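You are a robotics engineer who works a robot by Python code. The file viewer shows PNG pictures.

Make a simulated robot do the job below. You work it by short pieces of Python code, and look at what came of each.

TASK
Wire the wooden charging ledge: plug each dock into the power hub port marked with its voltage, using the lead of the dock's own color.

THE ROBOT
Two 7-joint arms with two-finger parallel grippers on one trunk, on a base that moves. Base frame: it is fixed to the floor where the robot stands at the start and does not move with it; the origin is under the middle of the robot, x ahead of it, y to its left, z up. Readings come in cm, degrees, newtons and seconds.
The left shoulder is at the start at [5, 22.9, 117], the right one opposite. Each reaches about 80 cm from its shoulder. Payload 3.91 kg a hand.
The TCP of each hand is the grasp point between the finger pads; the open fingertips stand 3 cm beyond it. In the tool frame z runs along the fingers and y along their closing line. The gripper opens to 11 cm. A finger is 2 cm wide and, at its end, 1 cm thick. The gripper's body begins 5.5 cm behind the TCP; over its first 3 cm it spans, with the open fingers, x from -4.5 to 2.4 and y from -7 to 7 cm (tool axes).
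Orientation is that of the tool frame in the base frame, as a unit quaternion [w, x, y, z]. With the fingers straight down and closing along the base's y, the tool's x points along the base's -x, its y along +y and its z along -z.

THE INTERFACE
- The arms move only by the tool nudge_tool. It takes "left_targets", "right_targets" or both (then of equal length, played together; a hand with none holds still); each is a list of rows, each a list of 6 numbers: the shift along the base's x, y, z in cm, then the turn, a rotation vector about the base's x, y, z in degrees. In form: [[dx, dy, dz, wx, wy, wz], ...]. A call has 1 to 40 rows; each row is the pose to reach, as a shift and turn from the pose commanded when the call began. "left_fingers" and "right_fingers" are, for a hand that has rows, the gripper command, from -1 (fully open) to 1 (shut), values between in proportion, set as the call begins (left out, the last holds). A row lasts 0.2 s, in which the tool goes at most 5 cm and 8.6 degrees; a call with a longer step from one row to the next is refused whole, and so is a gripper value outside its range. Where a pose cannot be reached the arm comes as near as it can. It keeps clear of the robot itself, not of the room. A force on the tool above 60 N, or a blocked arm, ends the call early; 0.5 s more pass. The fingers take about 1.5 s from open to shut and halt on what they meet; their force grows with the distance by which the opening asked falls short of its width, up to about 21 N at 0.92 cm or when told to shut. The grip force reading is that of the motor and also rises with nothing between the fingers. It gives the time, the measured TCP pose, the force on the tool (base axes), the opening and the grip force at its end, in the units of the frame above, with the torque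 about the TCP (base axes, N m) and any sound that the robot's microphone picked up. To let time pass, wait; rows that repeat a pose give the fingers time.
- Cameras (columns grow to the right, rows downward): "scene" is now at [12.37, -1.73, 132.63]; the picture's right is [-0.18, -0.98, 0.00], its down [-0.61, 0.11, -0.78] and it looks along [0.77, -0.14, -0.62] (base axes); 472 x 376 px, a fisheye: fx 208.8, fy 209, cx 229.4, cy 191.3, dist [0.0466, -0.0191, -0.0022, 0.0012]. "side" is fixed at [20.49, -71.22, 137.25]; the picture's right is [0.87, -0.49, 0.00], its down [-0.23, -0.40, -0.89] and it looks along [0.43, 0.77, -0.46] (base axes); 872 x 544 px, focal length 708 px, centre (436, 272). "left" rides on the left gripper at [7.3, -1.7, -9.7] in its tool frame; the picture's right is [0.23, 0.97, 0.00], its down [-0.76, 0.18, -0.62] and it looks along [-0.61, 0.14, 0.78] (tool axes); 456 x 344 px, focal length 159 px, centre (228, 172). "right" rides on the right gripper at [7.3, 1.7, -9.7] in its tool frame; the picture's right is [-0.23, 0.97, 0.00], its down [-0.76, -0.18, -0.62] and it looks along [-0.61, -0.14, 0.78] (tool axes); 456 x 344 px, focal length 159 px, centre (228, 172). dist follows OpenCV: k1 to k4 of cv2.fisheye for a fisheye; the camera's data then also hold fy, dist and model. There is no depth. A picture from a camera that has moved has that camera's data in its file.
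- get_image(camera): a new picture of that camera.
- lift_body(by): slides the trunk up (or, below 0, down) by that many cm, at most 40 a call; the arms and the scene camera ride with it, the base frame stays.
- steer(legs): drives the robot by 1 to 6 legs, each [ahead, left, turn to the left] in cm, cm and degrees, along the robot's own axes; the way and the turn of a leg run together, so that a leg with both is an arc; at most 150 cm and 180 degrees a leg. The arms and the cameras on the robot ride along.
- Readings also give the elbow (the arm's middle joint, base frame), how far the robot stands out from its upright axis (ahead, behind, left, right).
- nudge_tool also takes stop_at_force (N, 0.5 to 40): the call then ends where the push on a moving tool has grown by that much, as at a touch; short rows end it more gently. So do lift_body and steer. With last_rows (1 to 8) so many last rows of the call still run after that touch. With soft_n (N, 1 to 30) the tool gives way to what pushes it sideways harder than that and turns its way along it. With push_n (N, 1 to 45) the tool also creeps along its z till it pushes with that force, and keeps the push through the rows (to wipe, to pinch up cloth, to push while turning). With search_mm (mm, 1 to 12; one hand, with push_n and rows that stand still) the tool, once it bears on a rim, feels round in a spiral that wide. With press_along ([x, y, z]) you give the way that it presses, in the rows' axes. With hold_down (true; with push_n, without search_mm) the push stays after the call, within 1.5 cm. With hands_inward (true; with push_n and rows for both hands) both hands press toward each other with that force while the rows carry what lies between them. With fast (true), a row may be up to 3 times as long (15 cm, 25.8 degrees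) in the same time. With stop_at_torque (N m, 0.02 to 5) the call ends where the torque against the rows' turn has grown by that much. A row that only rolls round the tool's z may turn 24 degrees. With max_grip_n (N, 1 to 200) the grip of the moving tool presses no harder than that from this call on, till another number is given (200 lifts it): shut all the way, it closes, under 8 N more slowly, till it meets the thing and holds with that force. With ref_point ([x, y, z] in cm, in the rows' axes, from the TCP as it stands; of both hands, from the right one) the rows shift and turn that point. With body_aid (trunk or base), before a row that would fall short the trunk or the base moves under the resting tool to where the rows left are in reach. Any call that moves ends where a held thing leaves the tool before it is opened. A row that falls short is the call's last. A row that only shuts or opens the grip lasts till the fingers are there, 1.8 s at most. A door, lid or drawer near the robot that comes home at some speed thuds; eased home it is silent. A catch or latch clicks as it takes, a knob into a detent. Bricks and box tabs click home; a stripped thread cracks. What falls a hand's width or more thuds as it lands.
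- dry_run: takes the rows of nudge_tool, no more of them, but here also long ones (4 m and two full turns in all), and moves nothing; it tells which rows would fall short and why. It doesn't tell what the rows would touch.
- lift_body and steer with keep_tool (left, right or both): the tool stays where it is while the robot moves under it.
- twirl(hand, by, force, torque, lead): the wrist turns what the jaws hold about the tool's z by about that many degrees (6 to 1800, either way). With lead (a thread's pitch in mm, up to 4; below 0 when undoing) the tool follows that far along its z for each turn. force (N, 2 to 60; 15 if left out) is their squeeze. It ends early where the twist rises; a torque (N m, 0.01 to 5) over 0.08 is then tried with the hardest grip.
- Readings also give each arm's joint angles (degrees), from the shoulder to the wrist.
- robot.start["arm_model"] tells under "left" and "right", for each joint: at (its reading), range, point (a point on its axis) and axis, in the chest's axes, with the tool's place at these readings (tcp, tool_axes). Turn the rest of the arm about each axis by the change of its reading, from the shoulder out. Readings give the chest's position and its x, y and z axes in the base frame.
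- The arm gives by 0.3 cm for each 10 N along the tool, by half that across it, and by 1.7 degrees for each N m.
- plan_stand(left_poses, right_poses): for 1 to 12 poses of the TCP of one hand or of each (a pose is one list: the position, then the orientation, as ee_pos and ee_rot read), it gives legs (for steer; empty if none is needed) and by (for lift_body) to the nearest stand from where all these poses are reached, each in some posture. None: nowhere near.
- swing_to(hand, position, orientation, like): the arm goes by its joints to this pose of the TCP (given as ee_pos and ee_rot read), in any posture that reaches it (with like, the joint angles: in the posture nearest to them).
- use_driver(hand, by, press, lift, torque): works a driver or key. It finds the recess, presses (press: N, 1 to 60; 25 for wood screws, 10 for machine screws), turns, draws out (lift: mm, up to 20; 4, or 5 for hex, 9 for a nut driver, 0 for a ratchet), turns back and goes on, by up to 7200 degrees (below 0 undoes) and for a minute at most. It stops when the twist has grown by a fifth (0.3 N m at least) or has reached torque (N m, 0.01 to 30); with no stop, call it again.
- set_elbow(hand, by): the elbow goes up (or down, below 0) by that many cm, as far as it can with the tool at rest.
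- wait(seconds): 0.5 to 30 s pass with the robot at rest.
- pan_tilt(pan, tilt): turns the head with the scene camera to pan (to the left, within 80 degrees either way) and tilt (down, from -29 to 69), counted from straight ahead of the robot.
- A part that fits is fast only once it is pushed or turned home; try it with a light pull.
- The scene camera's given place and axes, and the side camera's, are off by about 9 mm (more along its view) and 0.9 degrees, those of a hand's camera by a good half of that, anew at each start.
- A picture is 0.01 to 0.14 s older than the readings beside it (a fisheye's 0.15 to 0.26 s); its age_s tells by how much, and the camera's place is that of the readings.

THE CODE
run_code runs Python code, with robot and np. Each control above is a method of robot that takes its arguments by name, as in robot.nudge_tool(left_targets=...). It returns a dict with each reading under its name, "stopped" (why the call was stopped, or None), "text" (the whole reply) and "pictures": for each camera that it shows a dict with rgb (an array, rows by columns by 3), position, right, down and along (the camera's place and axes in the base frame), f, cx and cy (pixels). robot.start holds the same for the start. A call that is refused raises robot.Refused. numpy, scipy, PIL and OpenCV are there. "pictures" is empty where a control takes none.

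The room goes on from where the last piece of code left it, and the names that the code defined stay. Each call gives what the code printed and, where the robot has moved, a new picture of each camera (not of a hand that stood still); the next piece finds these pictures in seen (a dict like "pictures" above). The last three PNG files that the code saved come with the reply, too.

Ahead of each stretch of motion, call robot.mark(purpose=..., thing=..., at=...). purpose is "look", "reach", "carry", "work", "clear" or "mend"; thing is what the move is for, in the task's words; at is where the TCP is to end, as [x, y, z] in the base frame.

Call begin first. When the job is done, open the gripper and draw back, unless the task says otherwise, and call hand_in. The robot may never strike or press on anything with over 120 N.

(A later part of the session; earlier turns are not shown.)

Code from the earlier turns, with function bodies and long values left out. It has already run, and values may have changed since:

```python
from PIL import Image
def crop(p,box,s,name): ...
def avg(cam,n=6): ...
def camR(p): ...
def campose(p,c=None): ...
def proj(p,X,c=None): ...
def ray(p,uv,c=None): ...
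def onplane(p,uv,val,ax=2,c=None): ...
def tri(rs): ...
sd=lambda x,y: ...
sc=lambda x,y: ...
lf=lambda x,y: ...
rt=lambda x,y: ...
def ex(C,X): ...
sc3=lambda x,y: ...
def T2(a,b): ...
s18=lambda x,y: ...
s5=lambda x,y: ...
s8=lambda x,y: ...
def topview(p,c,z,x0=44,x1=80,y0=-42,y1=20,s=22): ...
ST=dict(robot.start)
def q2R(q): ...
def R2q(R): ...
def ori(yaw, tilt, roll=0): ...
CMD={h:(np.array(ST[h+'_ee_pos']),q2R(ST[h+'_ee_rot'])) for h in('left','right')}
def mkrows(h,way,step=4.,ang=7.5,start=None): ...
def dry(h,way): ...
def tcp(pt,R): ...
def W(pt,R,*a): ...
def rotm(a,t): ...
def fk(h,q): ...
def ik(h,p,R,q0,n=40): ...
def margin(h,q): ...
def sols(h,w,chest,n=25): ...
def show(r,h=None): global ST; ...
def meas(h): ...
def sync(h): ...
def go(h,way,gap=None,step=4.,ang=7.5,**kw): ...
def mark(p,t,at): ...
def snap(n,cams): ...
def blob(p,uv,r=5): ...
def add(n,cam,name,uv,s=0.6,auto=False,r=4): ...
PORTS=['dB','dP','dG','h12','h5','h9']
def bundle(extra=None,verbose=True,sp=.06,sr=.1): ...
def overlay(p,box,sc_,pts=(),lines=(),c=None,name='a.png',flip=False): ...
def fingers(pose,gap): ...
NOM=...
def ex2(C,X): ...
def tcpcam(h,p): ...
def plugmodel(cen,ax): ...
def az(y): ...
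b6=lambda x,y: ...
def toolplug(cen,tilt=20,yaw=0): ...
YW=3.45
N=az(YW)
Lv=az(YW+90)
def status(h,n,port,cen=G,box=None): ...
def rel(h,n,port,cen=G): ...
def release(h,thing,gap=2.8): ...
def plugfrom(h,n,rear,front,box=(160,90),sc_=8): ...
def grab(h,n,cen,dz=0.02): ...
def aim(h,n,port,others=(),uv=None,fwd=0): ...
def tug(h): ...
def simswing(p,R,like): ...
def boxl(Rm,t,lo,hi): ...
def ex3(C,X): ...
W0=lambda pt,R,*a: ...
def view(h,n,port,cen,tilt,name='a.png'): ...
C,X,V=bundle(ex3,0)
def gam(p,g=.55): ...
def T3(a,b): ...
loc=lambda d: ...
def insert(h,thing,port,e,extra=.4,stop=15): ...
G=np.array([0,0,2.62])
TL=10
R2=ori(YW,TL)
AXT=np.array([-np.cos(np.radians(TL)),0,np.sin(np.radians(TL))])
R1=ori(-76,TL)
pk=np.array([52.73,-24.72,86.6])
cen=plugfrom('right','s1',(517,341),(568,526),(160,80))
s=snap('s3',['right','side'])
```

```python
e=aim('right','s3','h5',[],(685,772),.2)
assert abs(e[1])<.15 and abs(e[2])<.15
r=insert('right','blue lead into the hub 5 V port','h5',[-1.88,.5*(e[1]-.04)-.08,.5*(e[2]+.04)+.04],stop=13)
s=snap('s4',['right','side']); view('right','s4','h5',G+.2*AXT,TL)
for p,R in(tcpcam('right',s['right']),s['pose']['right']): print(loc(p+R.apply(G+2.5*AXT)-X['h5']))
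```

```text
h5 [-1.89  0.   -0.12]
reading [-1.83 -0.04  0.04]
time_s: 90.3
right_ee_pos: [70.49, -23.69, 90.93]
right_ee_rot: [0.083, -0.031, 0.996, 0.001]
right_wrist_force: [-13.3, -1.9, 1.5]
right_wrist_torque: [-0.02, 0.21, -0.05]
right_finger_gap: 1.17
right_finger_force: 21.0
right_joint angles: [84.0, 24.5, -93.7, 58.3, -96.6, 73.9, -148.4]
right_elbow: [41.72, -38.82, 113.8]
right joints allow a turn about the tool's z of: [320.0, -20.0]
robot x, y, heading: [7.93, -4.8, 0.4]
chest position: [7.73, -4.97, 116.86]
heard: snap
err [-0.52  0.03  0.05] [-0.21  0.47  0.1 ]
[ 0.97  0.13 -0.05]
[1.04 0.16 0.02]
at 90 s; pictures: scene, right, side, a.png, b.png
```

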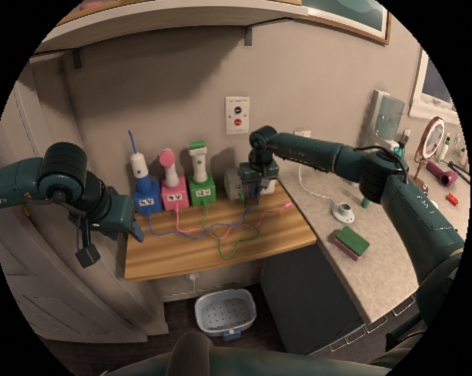

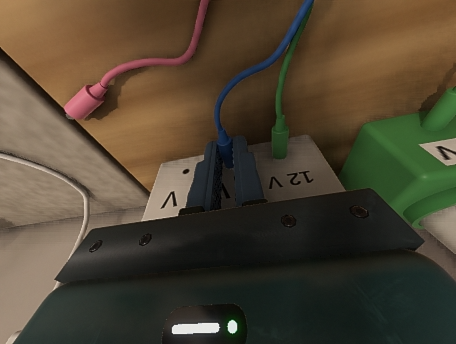

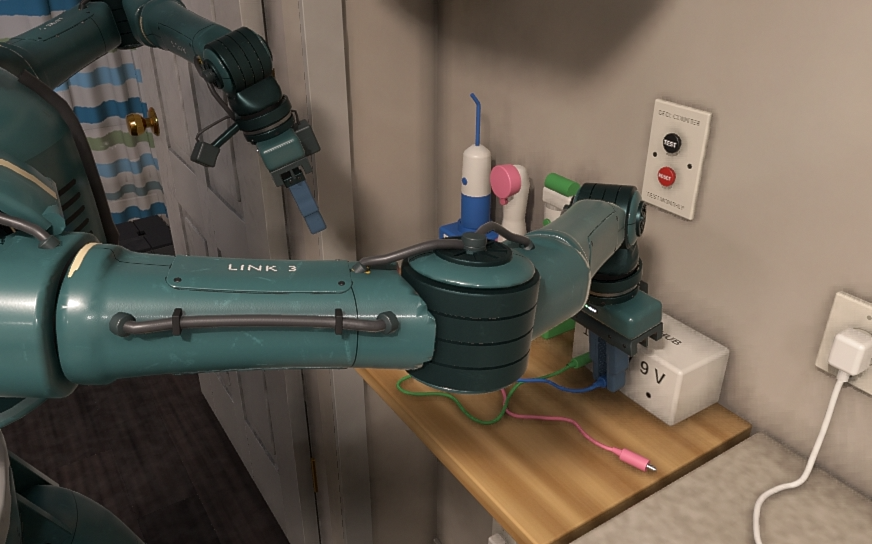

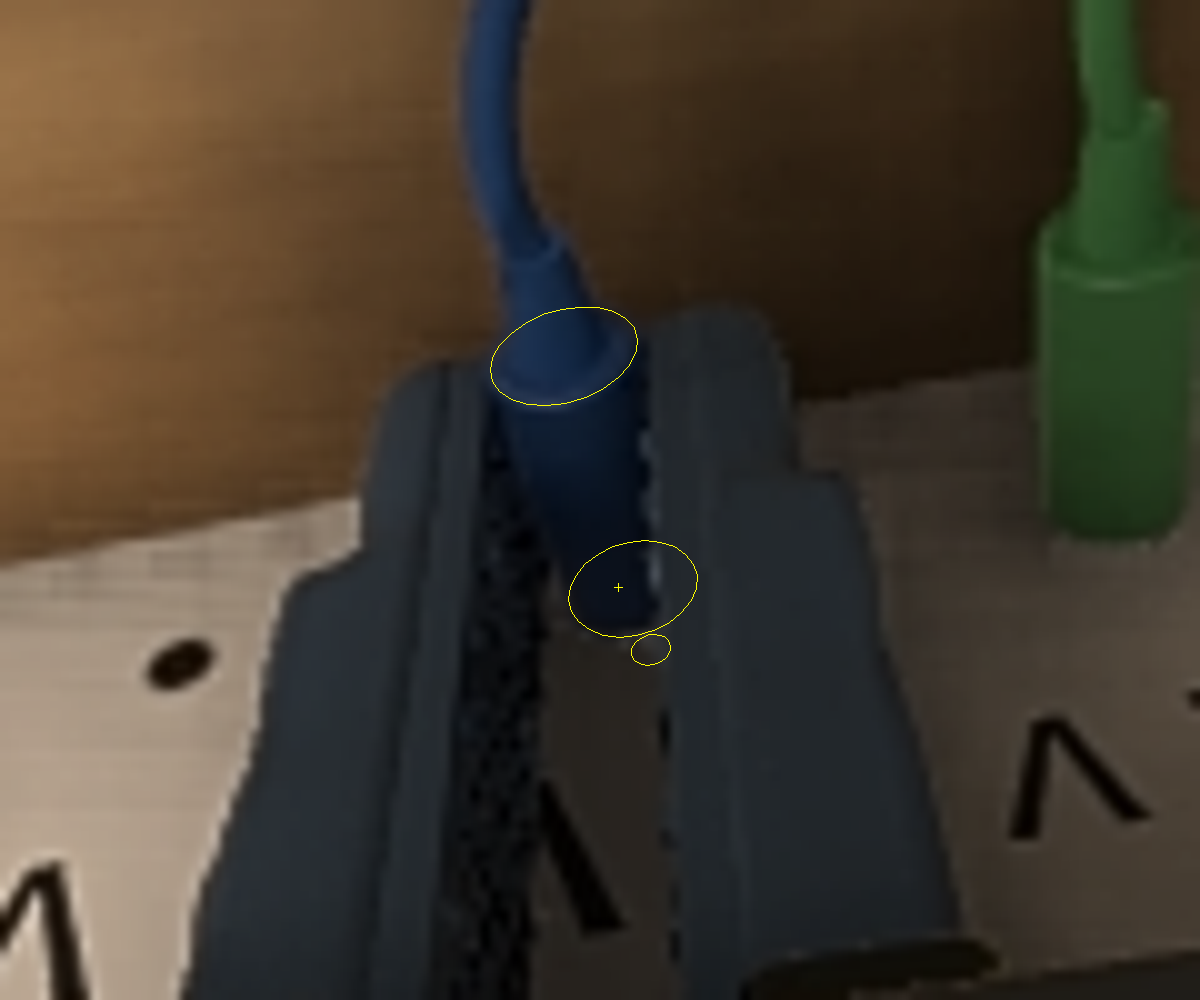

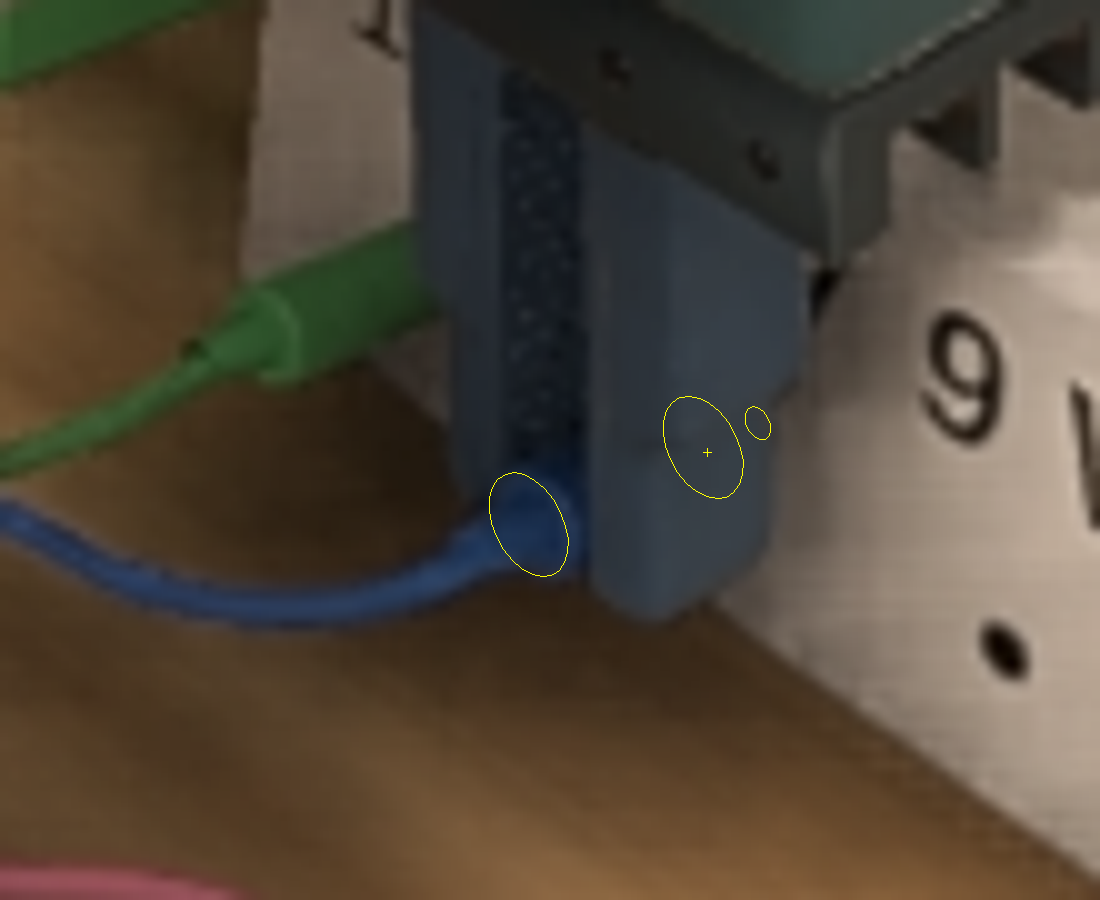

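```python
pull,mv=tug('right'); assert pull>1 and mv>-.2
release('right','blue lead at the hub')
R1=ori(-69.6,TL); pk=np.array([65.6,-33.78,86.6])
mark('reach','pink lead, plug for the hub',tcp(pk,R1))
r=go('right',[W([66,-30,91.5],ori(-36,TL)),W(pk+[0,.2,2.3],R1)],ang=7)
s=snap('t1',['right','side'])
print(tcpcam('right',s['right'])[0]+R1.apply(G)-pk)
overlay(gam(s['right'],.7),(160,80,300,200),8,[],plugmodel(pk,az(-69.6)),C['right']);
```

```text
time_s: 91.4
right_ee_pos: [70.45, -23.69, 90.9]
right_ee_rot: [0.09, -0.029, 0.996, 0.001]
right_wrist_force: [3.9, -0.6, -0.7]
right_mean force: [4.12, -0.63, -0.82]
right_wrist_torque: [-0.04, -0.11, -0.01]
right_finger_gap: 1.17
right_finger_force: 21.1
right_joint angles: [84.1, 25.6, -93.8, 60.4, -97.3, 73.2, -147.1]
right_elbow: [41.6, -39.55, 114.1]
right joints allow a turn about the tool's z of: [320.0, -20.0]
robot x, y, heading: [7.95, -4.8, 0.4]
chest position: [7.98, -4.95, 116.95]
err [0.15 0.07 0.02] [-0.17 -0.33 -0.13]
pull 4.07462148414285 moved -0.039927507730171716
time_s: 93.7
right_ee_pos: [68.17, -23.84, 94.02]
right_ee_rot: [0.086, -0.03, 0.996, 0.004]
right_wrist_force: [0.4, 0.2, 0.8]
right_wrist_torque: [-0.01, 0.0, 0.0]
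right_finger_gap: 2.8
right_finger_force: 0.0
right_joint angles: [87.1, 30.1, -93.2, 69.7, -96.7, 76.8, -142.7]
right_elbow: [40.74, -41.66, 115.58]
right joints allow a turn about the tool's z of: [320.0, -30.0]
robot x, y, heading: [7.94, -4.8, 0.4]
chest position: [7.81, -4.99, 116.99]
err [-0.13  0.04  0.14] [0.15 0.13 0.01]
time_s: 96.2
right_ee_pos: [65.42, -33.1, 91.43]
right_ee_rot: [0.071, 0.569, 0.818, -0.049]
right_wrist_force: [-0.1, -0.2, 0.6]
right_wrist_torque: [-0.03, 0.03, 0.0]
right_finger_gap: 2.8
right_finger_force: 0.1
right_joint angles: [84.8, 37.6, -94.1, 71.5, -101.2, 84.2, -75.0]
right_elbow: [38.6, -44.97, 114.57]
right joints allow a turn about the tool's z of: [250.0, -90.0]
robot x, y, heading: [7.94, -4.8, 0.4]
chest position: [7.82, -4.99, 116.99]
err [-0.02  0.05 -0.05] [ 0.11  0.   -0.04]
[-0.02  0.09  2.2 ]
at 96 s; pictures: scene, right, side, a.png
```

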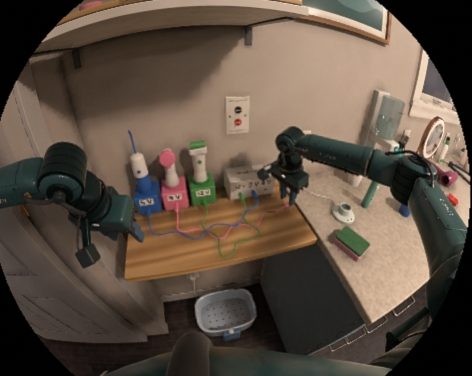

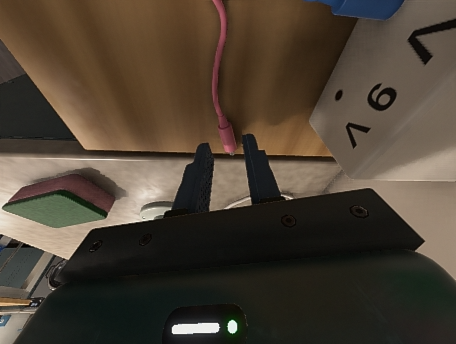

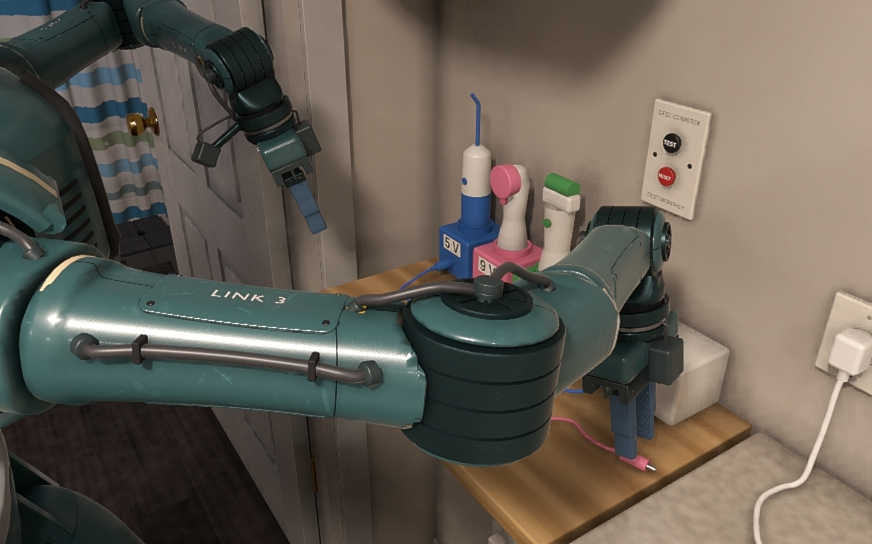

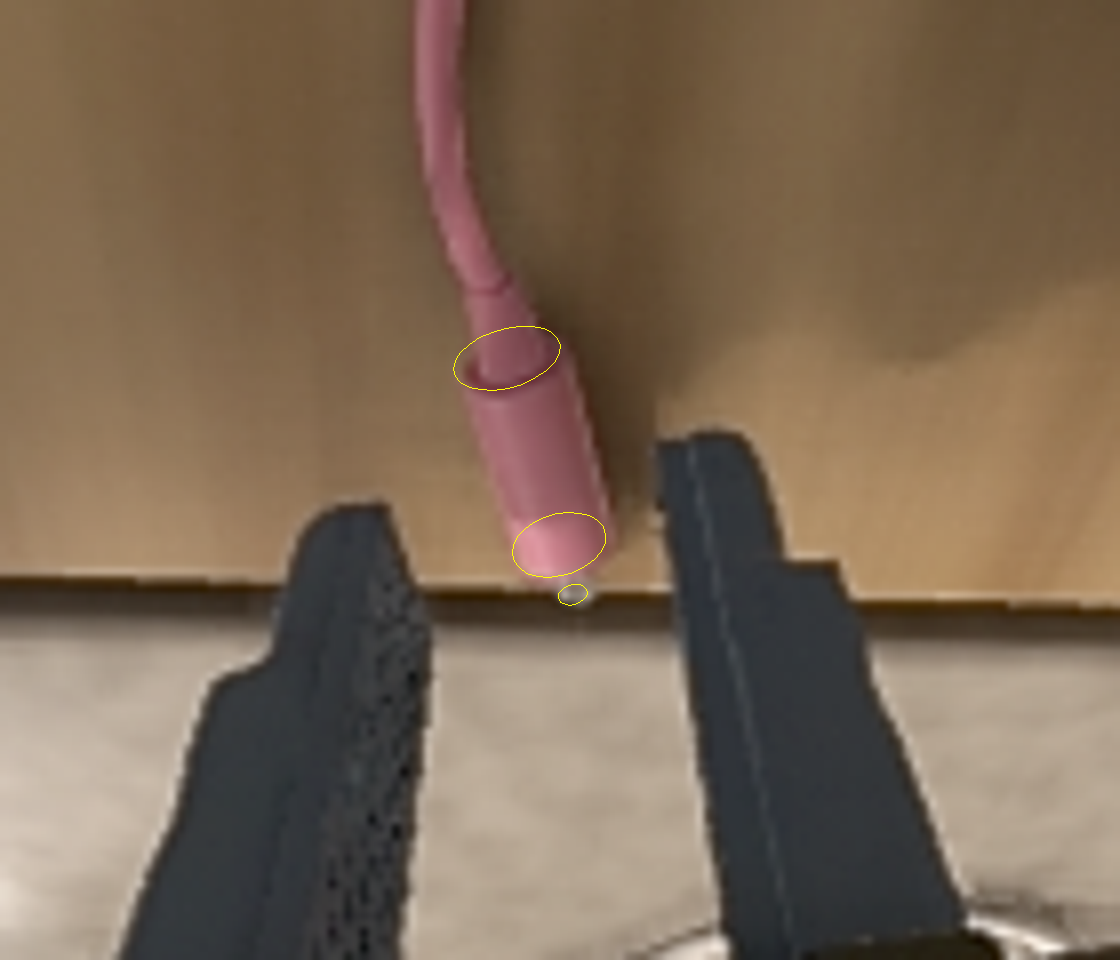

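```python
cen=plugfrom('right','t1',(513,365),(563,549),(160,80))
grab('right','t1',cen-.15*az(-69.6),dz=-.03)
s=snap('t2',['right'])
print('z at pick',tcpcam('right',s['right'])[0][2]+R1.apply(G)[2],s['pose']['right'][0][2]+R1.apply(G)[2])
assert 1.0<ST['right_finger_gap']<1.3
mark('carry','pink lead to the hub 9 V port',tcp(X['h9']-1.5*N,R2))
r=go('right',[W([65.7,-33.3,88.6],ori(-64,TL),1.5),W([66.5,-30.5,89.2],ori(-30,TL)),W(X['h9']-5.2*N+[0,0,.3],ori(0,TL)),W(X['h9']-4.0*N+.08*Lv,R2,1)],ang=7)
s=snap('t3',['right','side']); view('right','t3','h9',G+.2*AXT,TL)
for p,R in(tcpcam('right',s['right']),s['pose']['right']): print(loc(p+R.apply(G+2.5*AXT)-X['h9']))
```

```text
plug [ 65.68 -33.87  86.6 ] len 2.783951923667699 yaw -69.76941379987981
shift [ 0.06 -0.04 -2.25]
time_s: 97.5
right_ee_pos: [65.5, -33.19, 89.3]
right_ee_rot: [0.069, 0.567, 0.819, -0.049]
right_wrist_force: [-0.1, 0.2, -1.3]
right_wrist_torque: [0.0, 0.02, -0.02]
right_finger_gap: 2.8
right_finger_force: 0.1
right_joint angles: [82.7, 36.8, -94.7, 70.0, -102.1, 81.9, -75.3]
right_elbow: [38.48, -44.62, 113.76]
right joints allow a turn about the tool's z of: [250.0, -90.0]
robot x, y, heading: [7.94, -4.8, 0.4]
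chest position: [7.83, -4.98, 116.99]
err [0.   0.01 0.07] [0.23 0.21 0.2 ]
time_s: 98.7
right_ee_pos: [65.5, -33.19, 89.29]
right_ee_rot: [0.069, 0.567, 0.819, -0.049]
right_wrist_force: [0.2, 0.1, -0.3]
right_mean force: [-0.2, 0.01, 0.07]
right_wrist_torque: [-0.01, 0.0, 0.04]
right_finger_gap: 1.16
right_finger_force: 20.9
right_joint angles: [82.7, 36.8, -94.7, 70.0, -102.1, 81.9, -75.3]
right_elbow: [38.48, -44.62, 113.76]
right joints allow a turn about the tool's z of: [250.0, -90.0]
robot x, y, heading: [7.94, -4.8, 0.4]
chest position: [7.82, -4.98, 116.99]
err [0.   0.01 0.06] [0.23 0.21 0.2 ]
z at pick 86.60134447839451 86.70980368710802
time_s: 101.9
right_ee_pos: [68.25, -28.42, 90.79]
right_ee_rot: [0.084, -0.028, 0.996, 0.003]
right_wrist_force: [0.3, -0.3, -0.1]
right_wrist_torque: [0.01, 0.02, 0.01]
right_finger_gap: 1.16
right_finger_force: 21.4
right_joint angles: [83.4, 34.5, -92.8, 68.6, -97.8, 73.4, -147.8]
right_elbow: [39.18, -43.79, 114.06]
right joints allow a turn about the tool's z of: [320.0, -20.0]
robot x, y, heading: [7.94, -4.8, 0.4]
chest position: [7.83, -4.98, 116.99]
err [ 0.02 -0.02 -0.09] [ 0.05  0.36 -0.22]
[-1.39 -0.04 -0.13]
[-1.49  0.05 -0.11]
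at 102 s; pictures: scene, right, side, a.png, b.png
```

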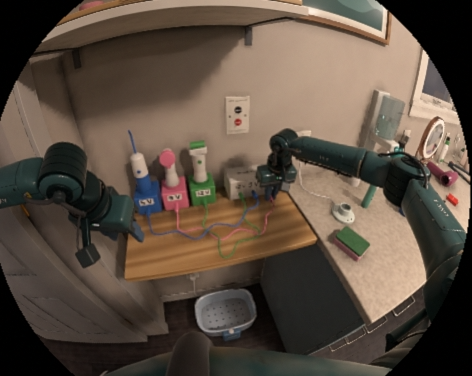

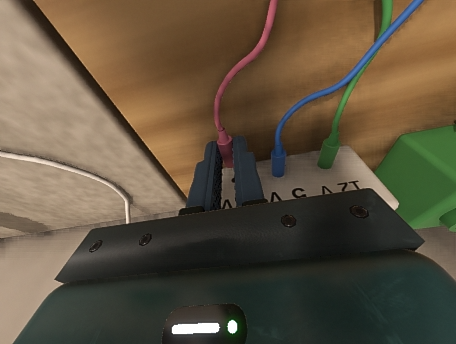

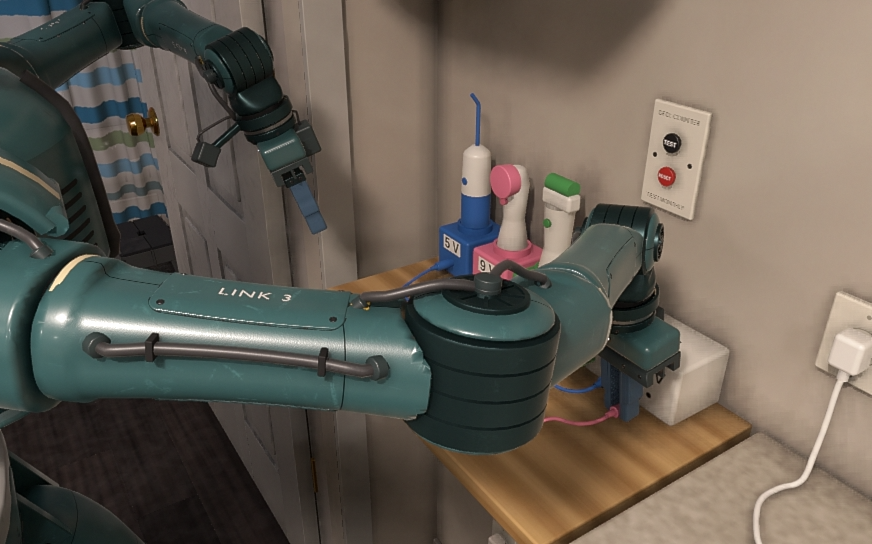

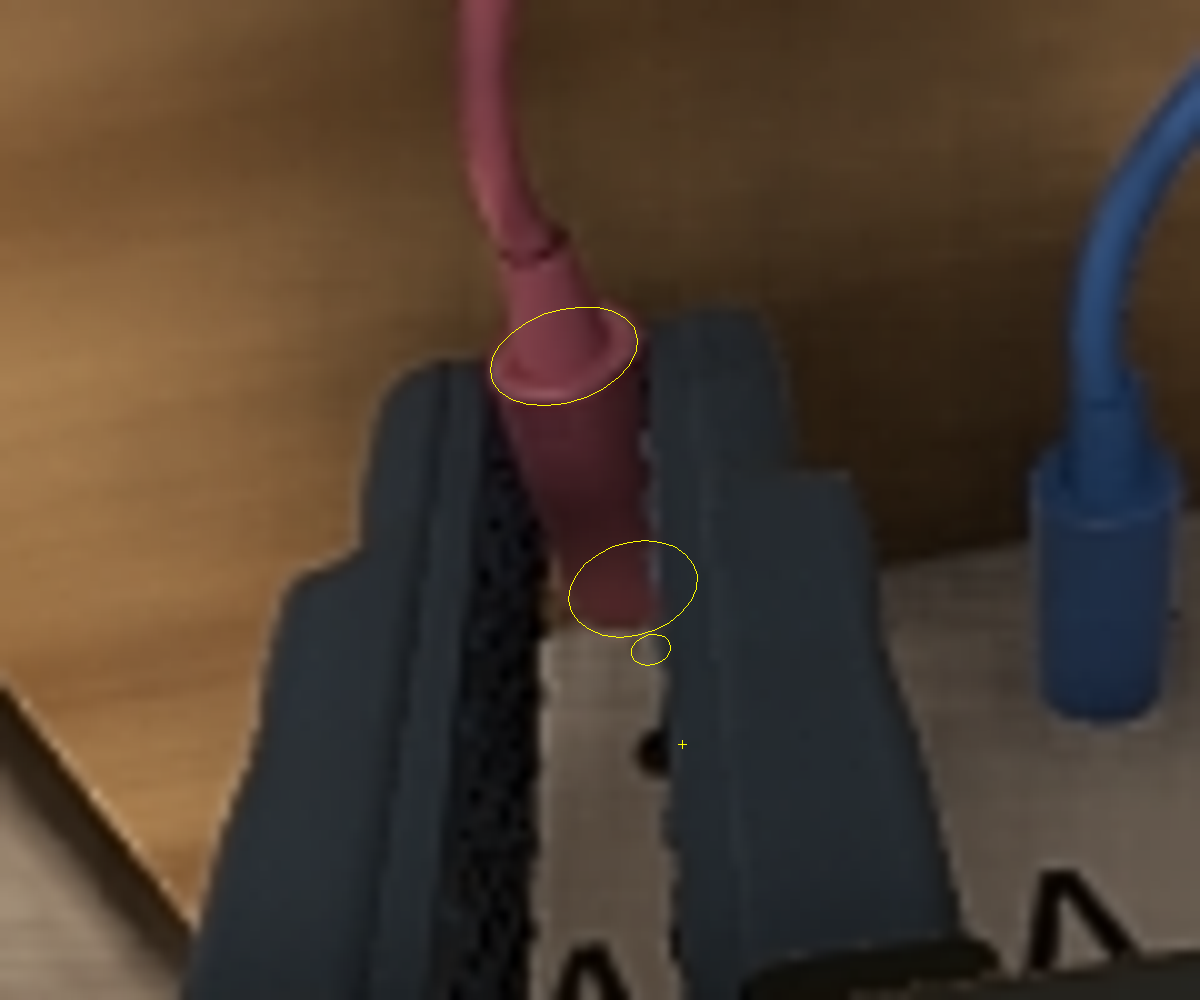

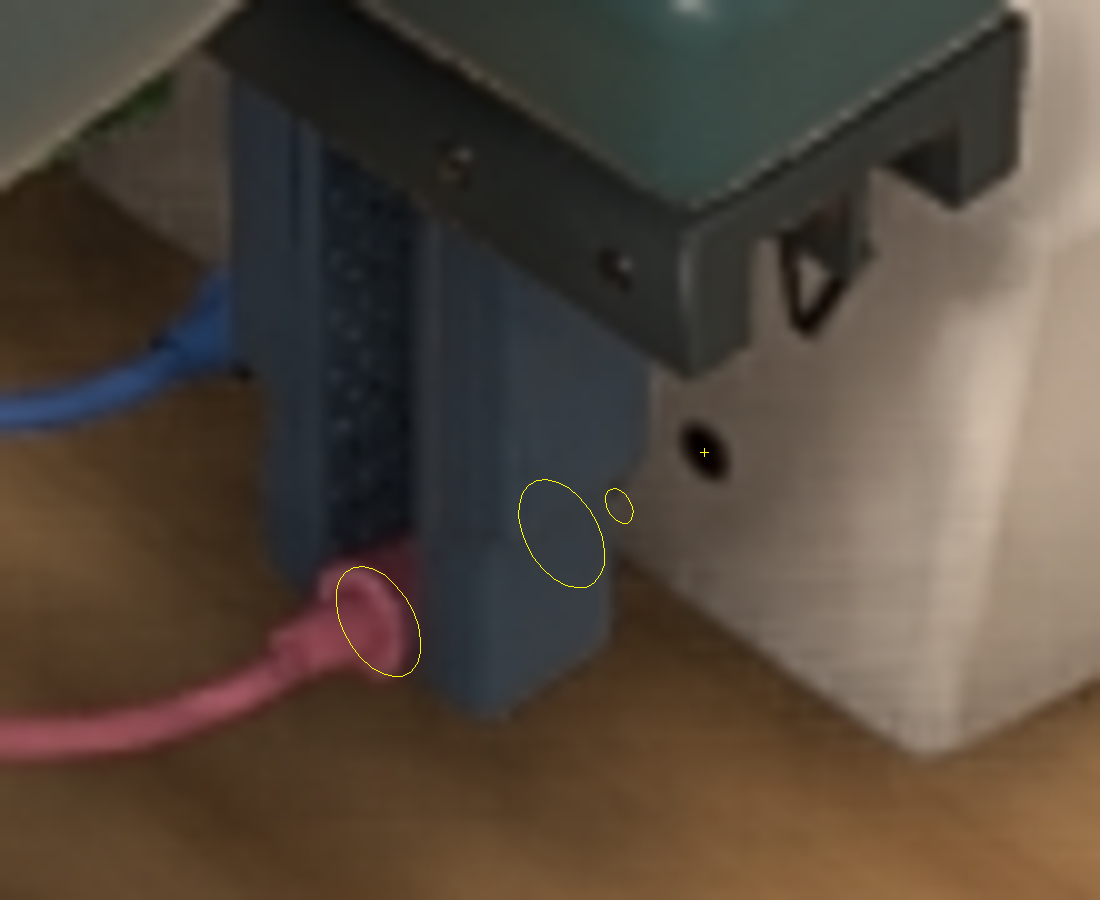

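```python
print('seated blue'); eb=aim('right','s4','h5',['h9'],fwd=.2)
print('pink'); e=aim('right','t3','h9',[],(667,752),.18)
```

```text
seated blue
h9 [0.97 0.04 0.  ]
reading [1.04 0.16 0.02]
pink
h9 [-1.41  0.12 -0.2 ]
reading [-1.51  0.05 -0.11]
at 102 s; pictures: none, as the robot has not moved
```

```python
r=insert('right','pink lead into the hub 9 V port','h9',[-1.48,.05,-.17],stop=13)
s=snap('t4',['right','side']); view('right','t4','h9',G+.2*AXT,TL)
for p,R in(tcpcam('right',s['right']),s['pose']['right']): print(loc(p+R.apply(G+2.5*AXT)-X['h9']))
```

```text
time_s: 104.9
right_ee_pos: [70.82, -28.28, 90.95]
right_ee_rot: [0.082, -0.03, 0.996, 0.005]
right_wrist_force: [-8.4, 0.4, 0.5]
right_wrist_torque: [0.03, 0.18, 0.03]
right_finger_gap: 1.16
right_finger_force: 21.3
right_joint angles: [83.4, 29.3, -92.0, 58.0, -96.2, 74.0, -153.6]
right_elbow: [40.95, -41.01, 113.74]
right joints allow a turn about the tool's z of: [330.0, -10.0]
robot x, y, heading: [7.94, -4.8, 0.4]
chest position: [7.95, -5.04, 117.1]
heard: snap
err [-0.23  0.   -0.1 ] [0.25 0.59 0.03]
[ 0.82 -0.02 -0.04]
[1.07 0.06 0.04]
at 105 s; pictures: scene, right, side, a.png, b.png
```

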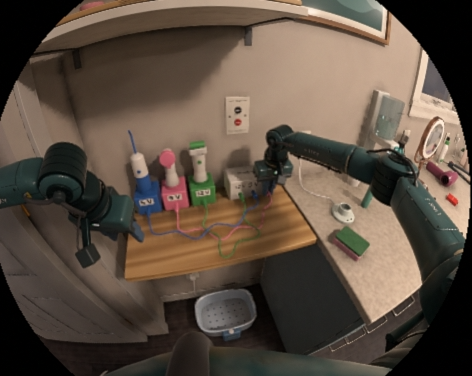

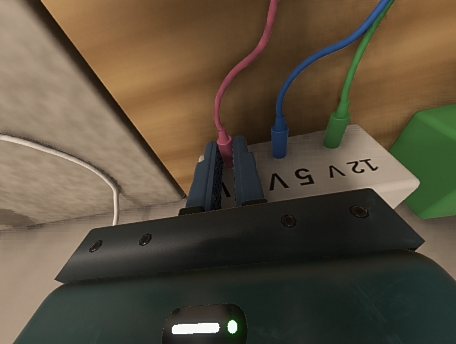

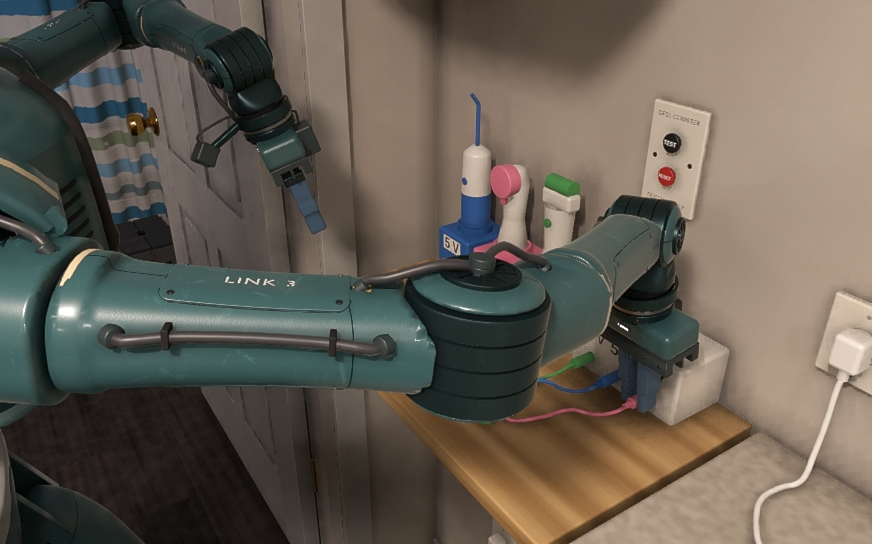

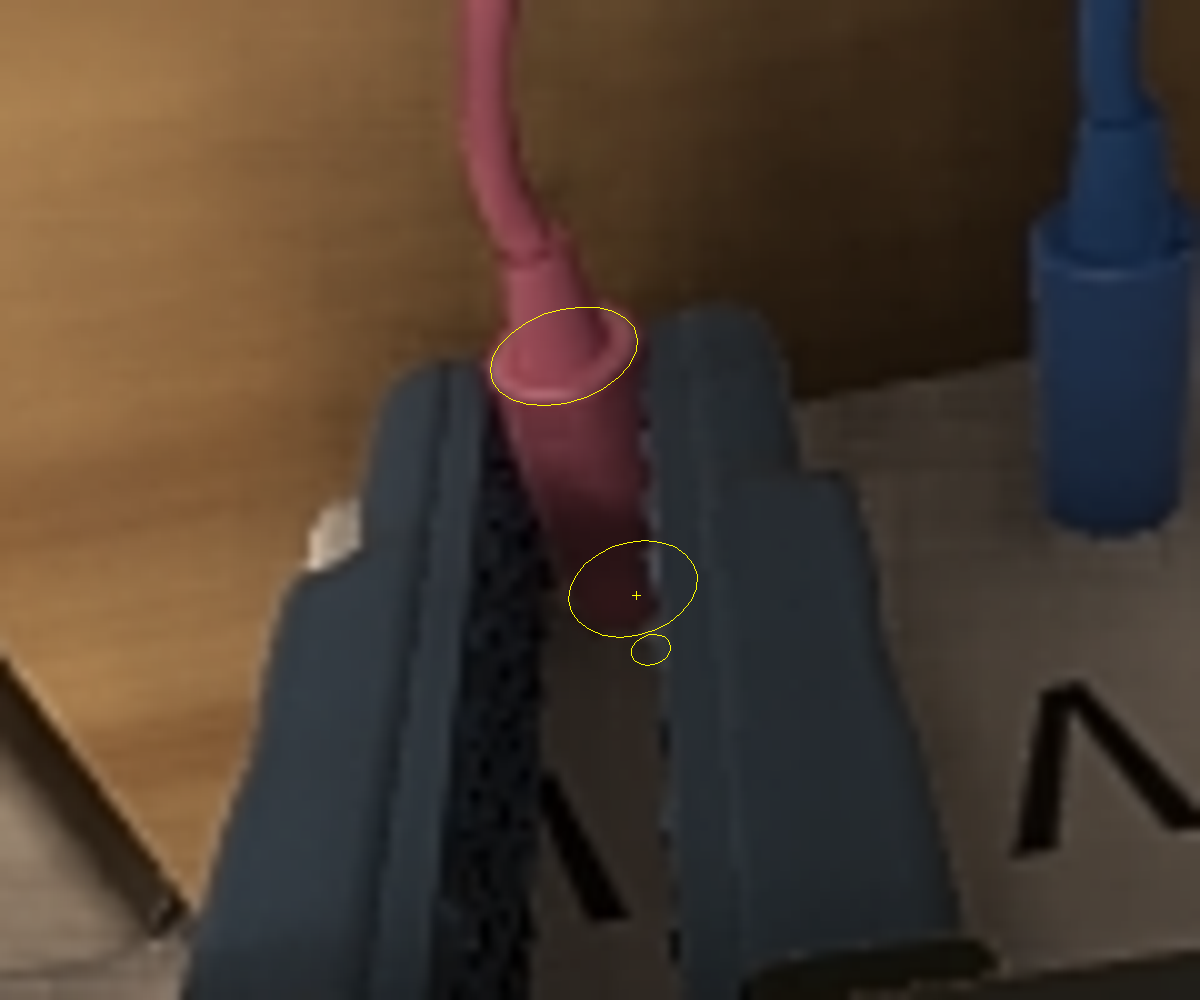

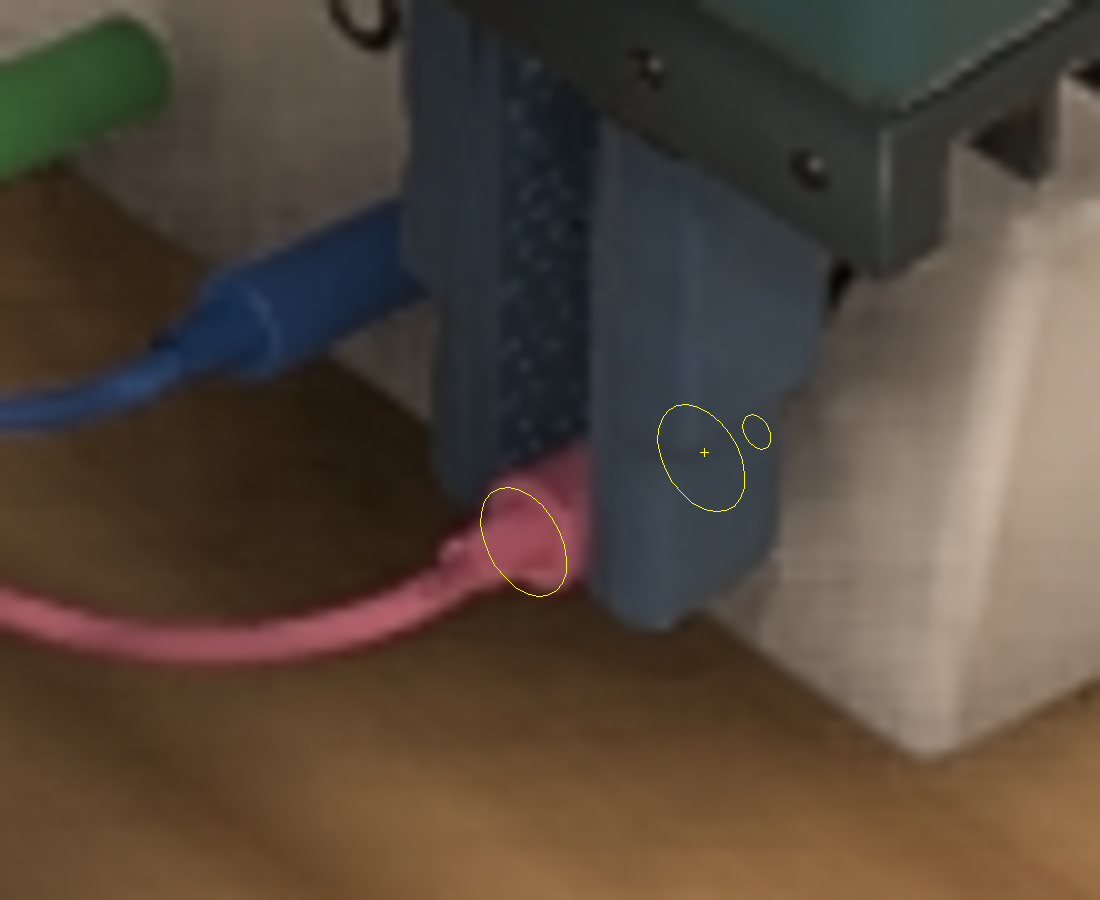

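```python
pull,mv=tug('right'); assert pull>1 and mv>-.2
p0,Rc=CMD['right']; e=np.array([53,-27,104.])
mark('clear','pink lead at the hub',e)
r=go('right',[(p0+.08*N,Rc)]*3+[(p0-2*N+[0,0,3],Rc,1.3),(e,ori(3,18))],gap=3.6)
s=snap('end',['right','side','scene','left'])
crop(s['scene'],(115,130,325,290),6,'a.png')
overlay(s['side'],(555,325,695,435),9,[],sum([plugmodel(X[k]-1.4*N,N)[:2] for k in['h12','h5','h9']],[]),C['side'],'b.png')
overlay(gam(s['left'],.7),(50,110,260,200),6,[],sum([plugmodel(X[k]-1.4*N,N)[:2] for k in PORTS],[]),C['left'],'c.png');
```

```text
time_s: 105.7
right_ee_pos: [70.79, -28.29, 90.92]
right_ee_rot: [0.088, -0.03, 0.996, 0.004]
right_wrist_force: [3.3, 2.5, -3.1]
right_mean force: [2.53, 1.83, -2.72]
right_wrist_torque: [0.05, 0.0, 0.06]
right_finger_gap: 1.16
right_finger_force: 21.4
right_joint angles: [83.4, 30.1, -92.0, 59.7, -96.7, 73.3, -152.7]
right_elbow: [40.7, -41.59, 113.93]
right joints allow a turn about the tool's z of: [320.0, -20.0]
robot x, y, heading: [7.95, -4.8, 0.4]
chest position: [8.1, -4.99, 116.94]
err [ 0.23  0.02 -0.13] [ 0.16 -0.09  0.01]
pull 2.63553965136267 moved -0.03054740559231451
time_s: 109.2
right_ee_pos: [53.17, -27.04, 104.2]
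right_ee_rot: [0.159, -0.025, 0.987, 0.001]
right_wrist_force: [1.2, -0.4, 0.2]
right_wrist_torque: [0.01, 0.0, 0.05]
right_finger_gap: 3.56
right_finger_force: 0.1
right_joint angles: [96.0, 56.7, -86.8, 118.3, -98.9, 86.4, -121.2]
right_elbow: [31.52, -52.66, 118.95]
right joints allow a turn about the tool's z of: [290.0, -50.0]
robot x, y, heading: [7.94, -4.8, 0.4]
chest position: [8.05, -4.99, 116.94]
err [ 0.17 -0.04  0.2 ] [-0.33 -0.31 -0.15]
at 109 s; pictures: scene, right, side, a.png, b.png, c.png
```

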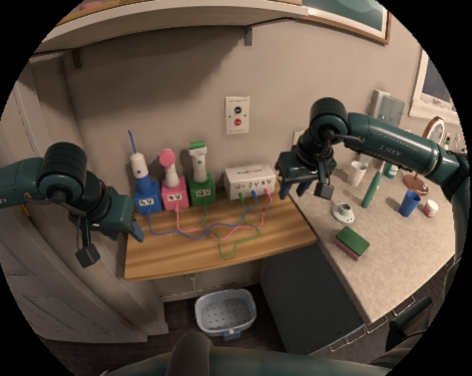

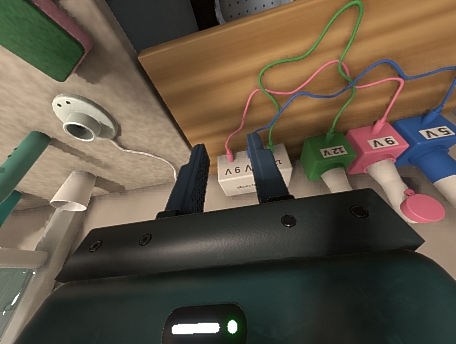

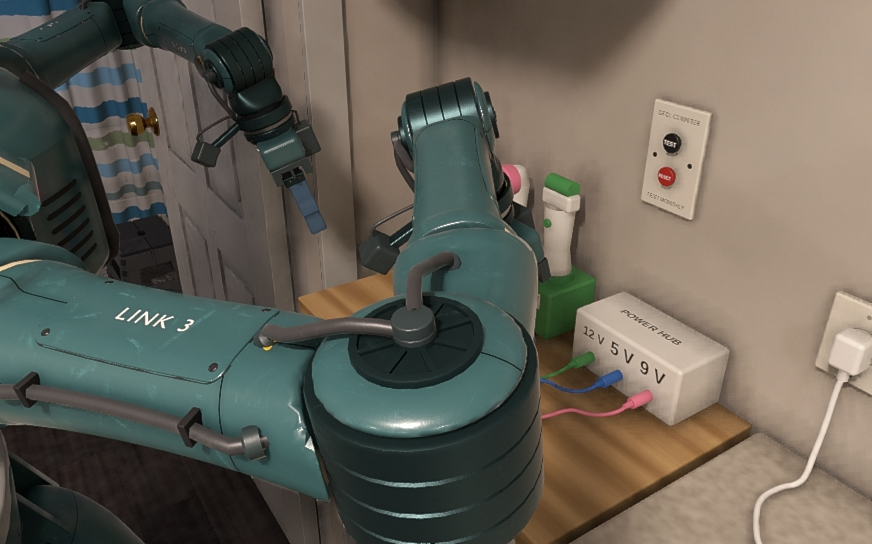

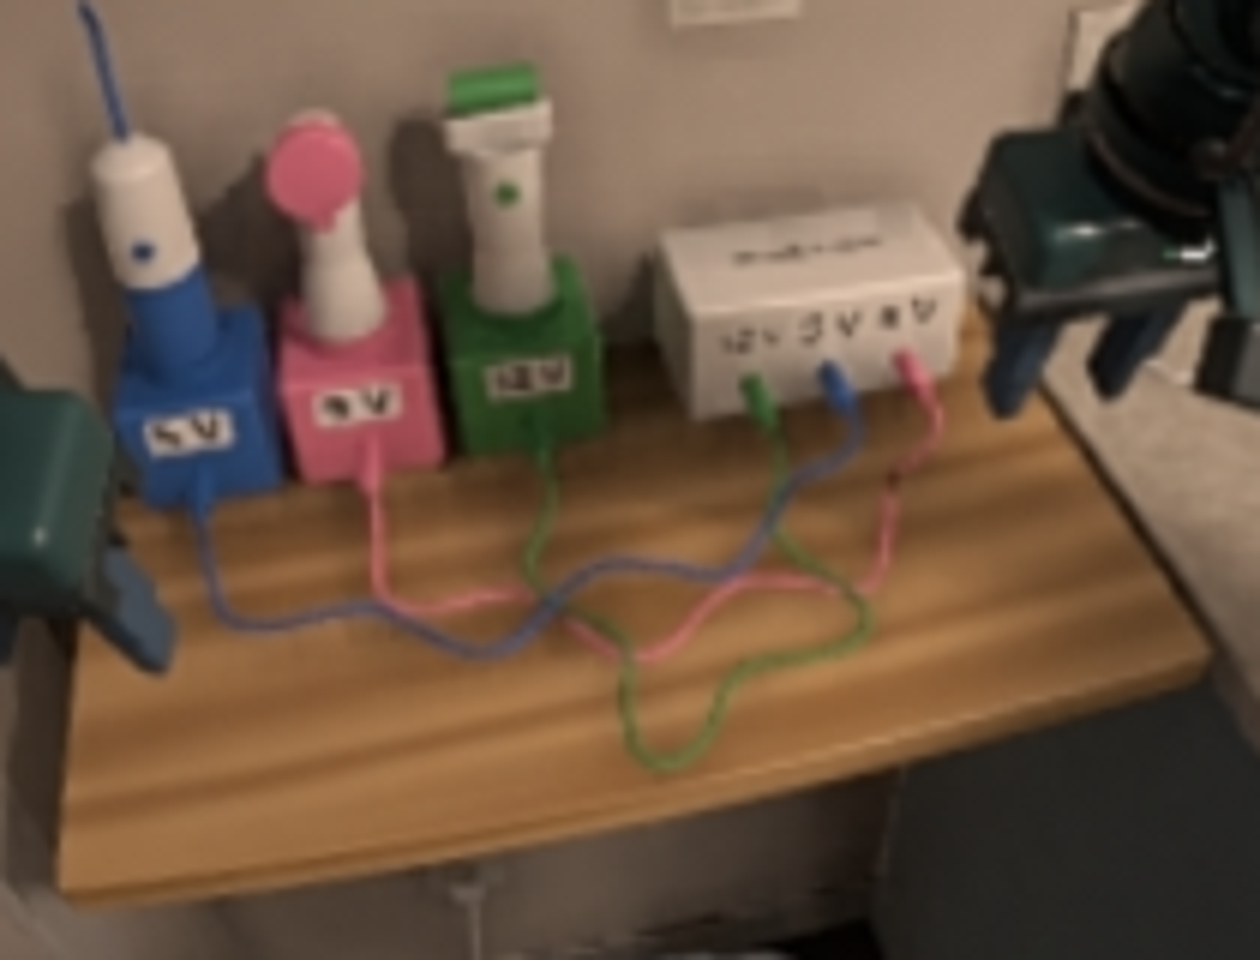

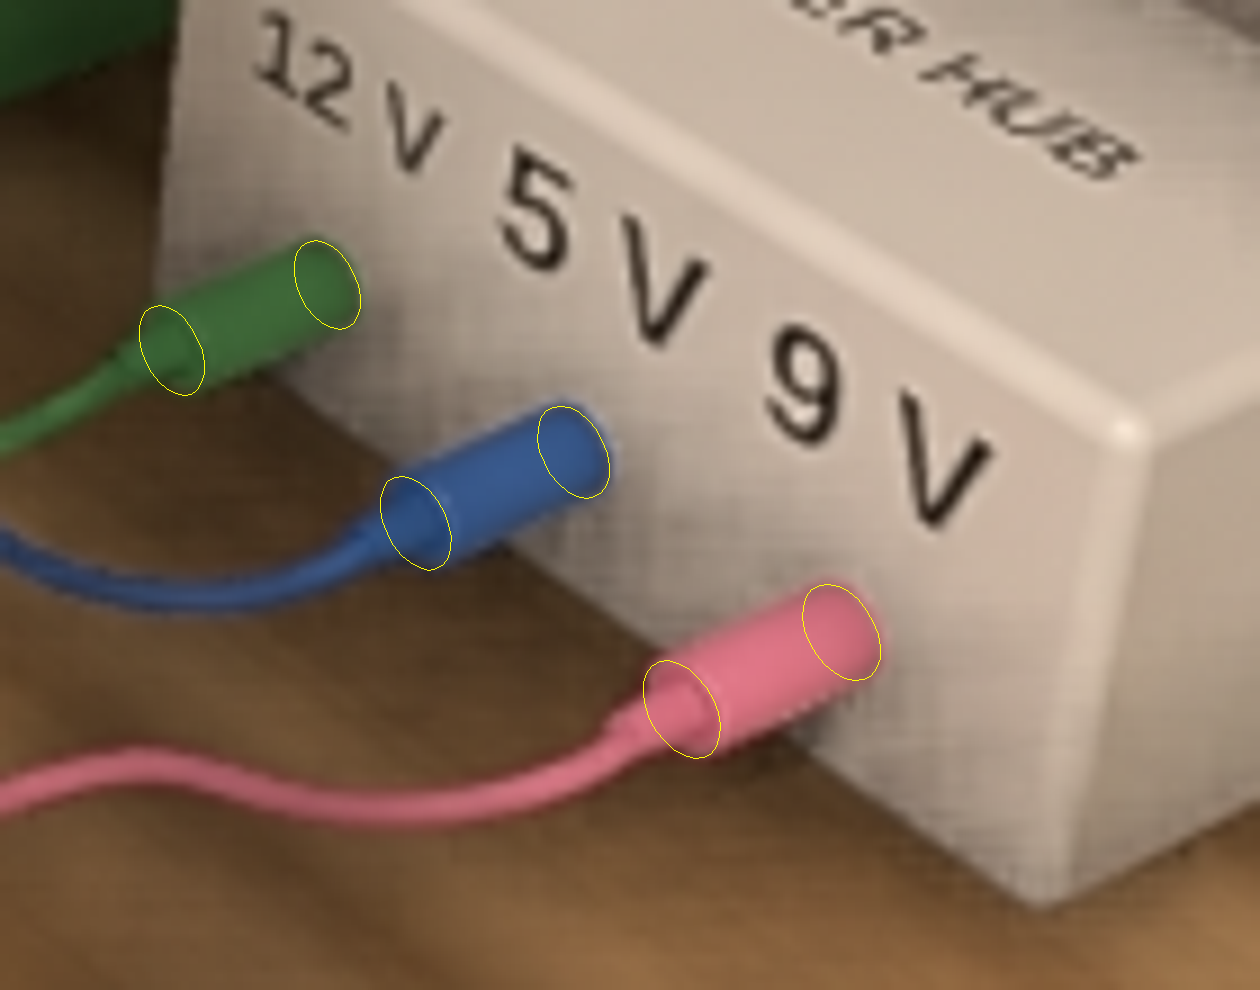

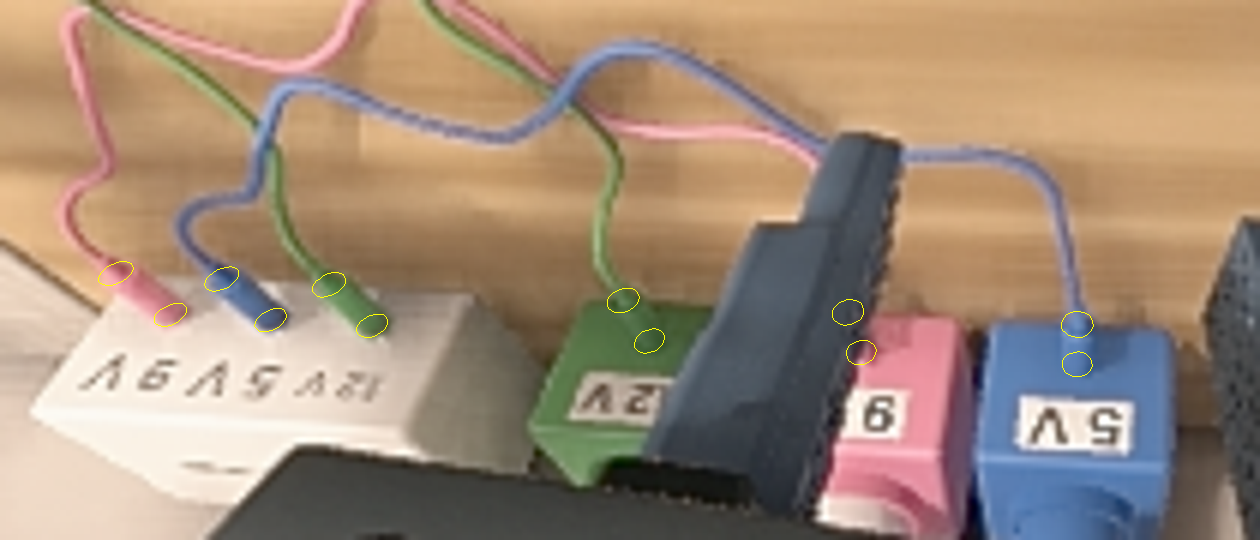

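```python
overlay(gam(s['right'],.7),(295,80,456,190),8,[],sum([plugmodel(X[k]-1.4*N,N)[:2] for k in PORTS[:3]],[]),C['right'],'a.png');
```

```text
at 109 s; pictures: a.png
```

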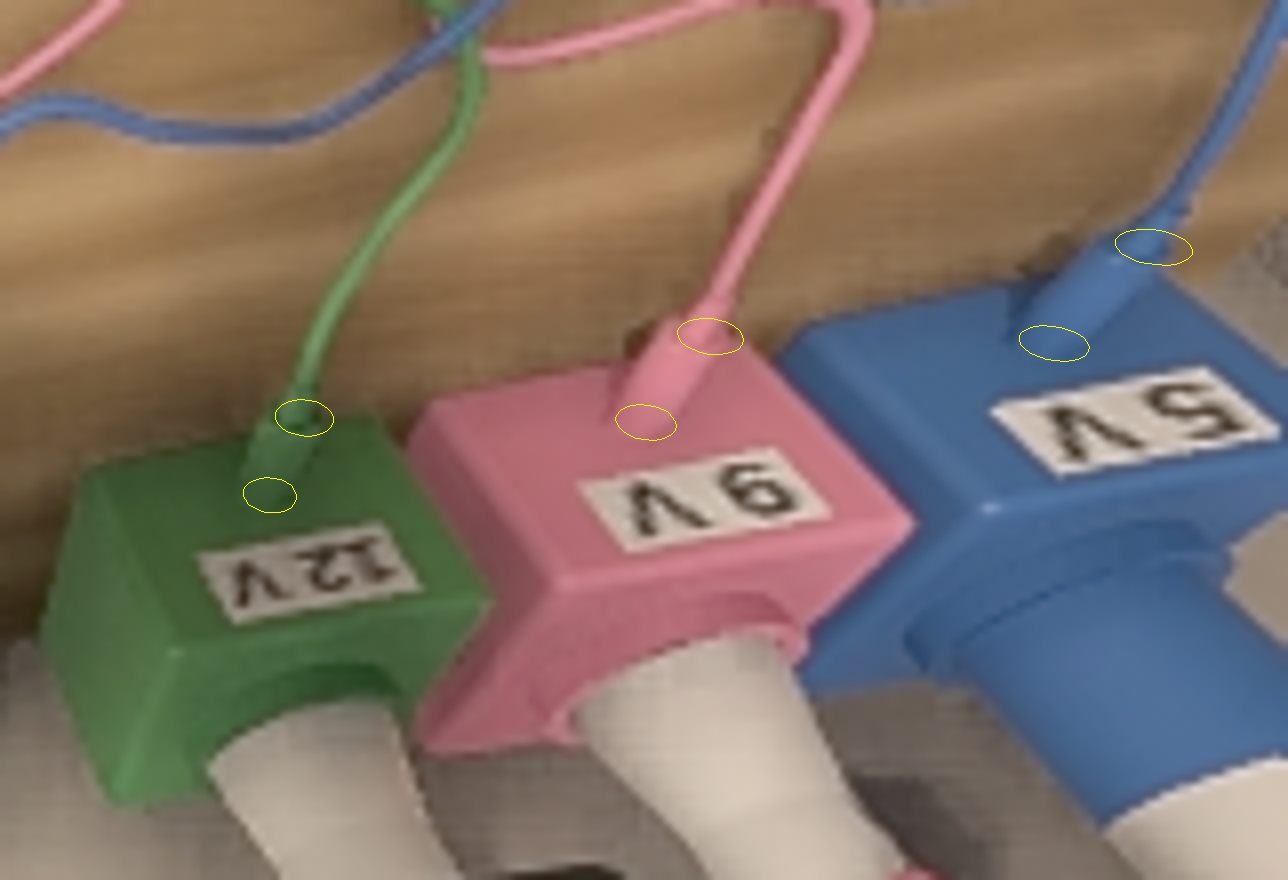

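Request:
hand_in()

```text
Handed in.
```

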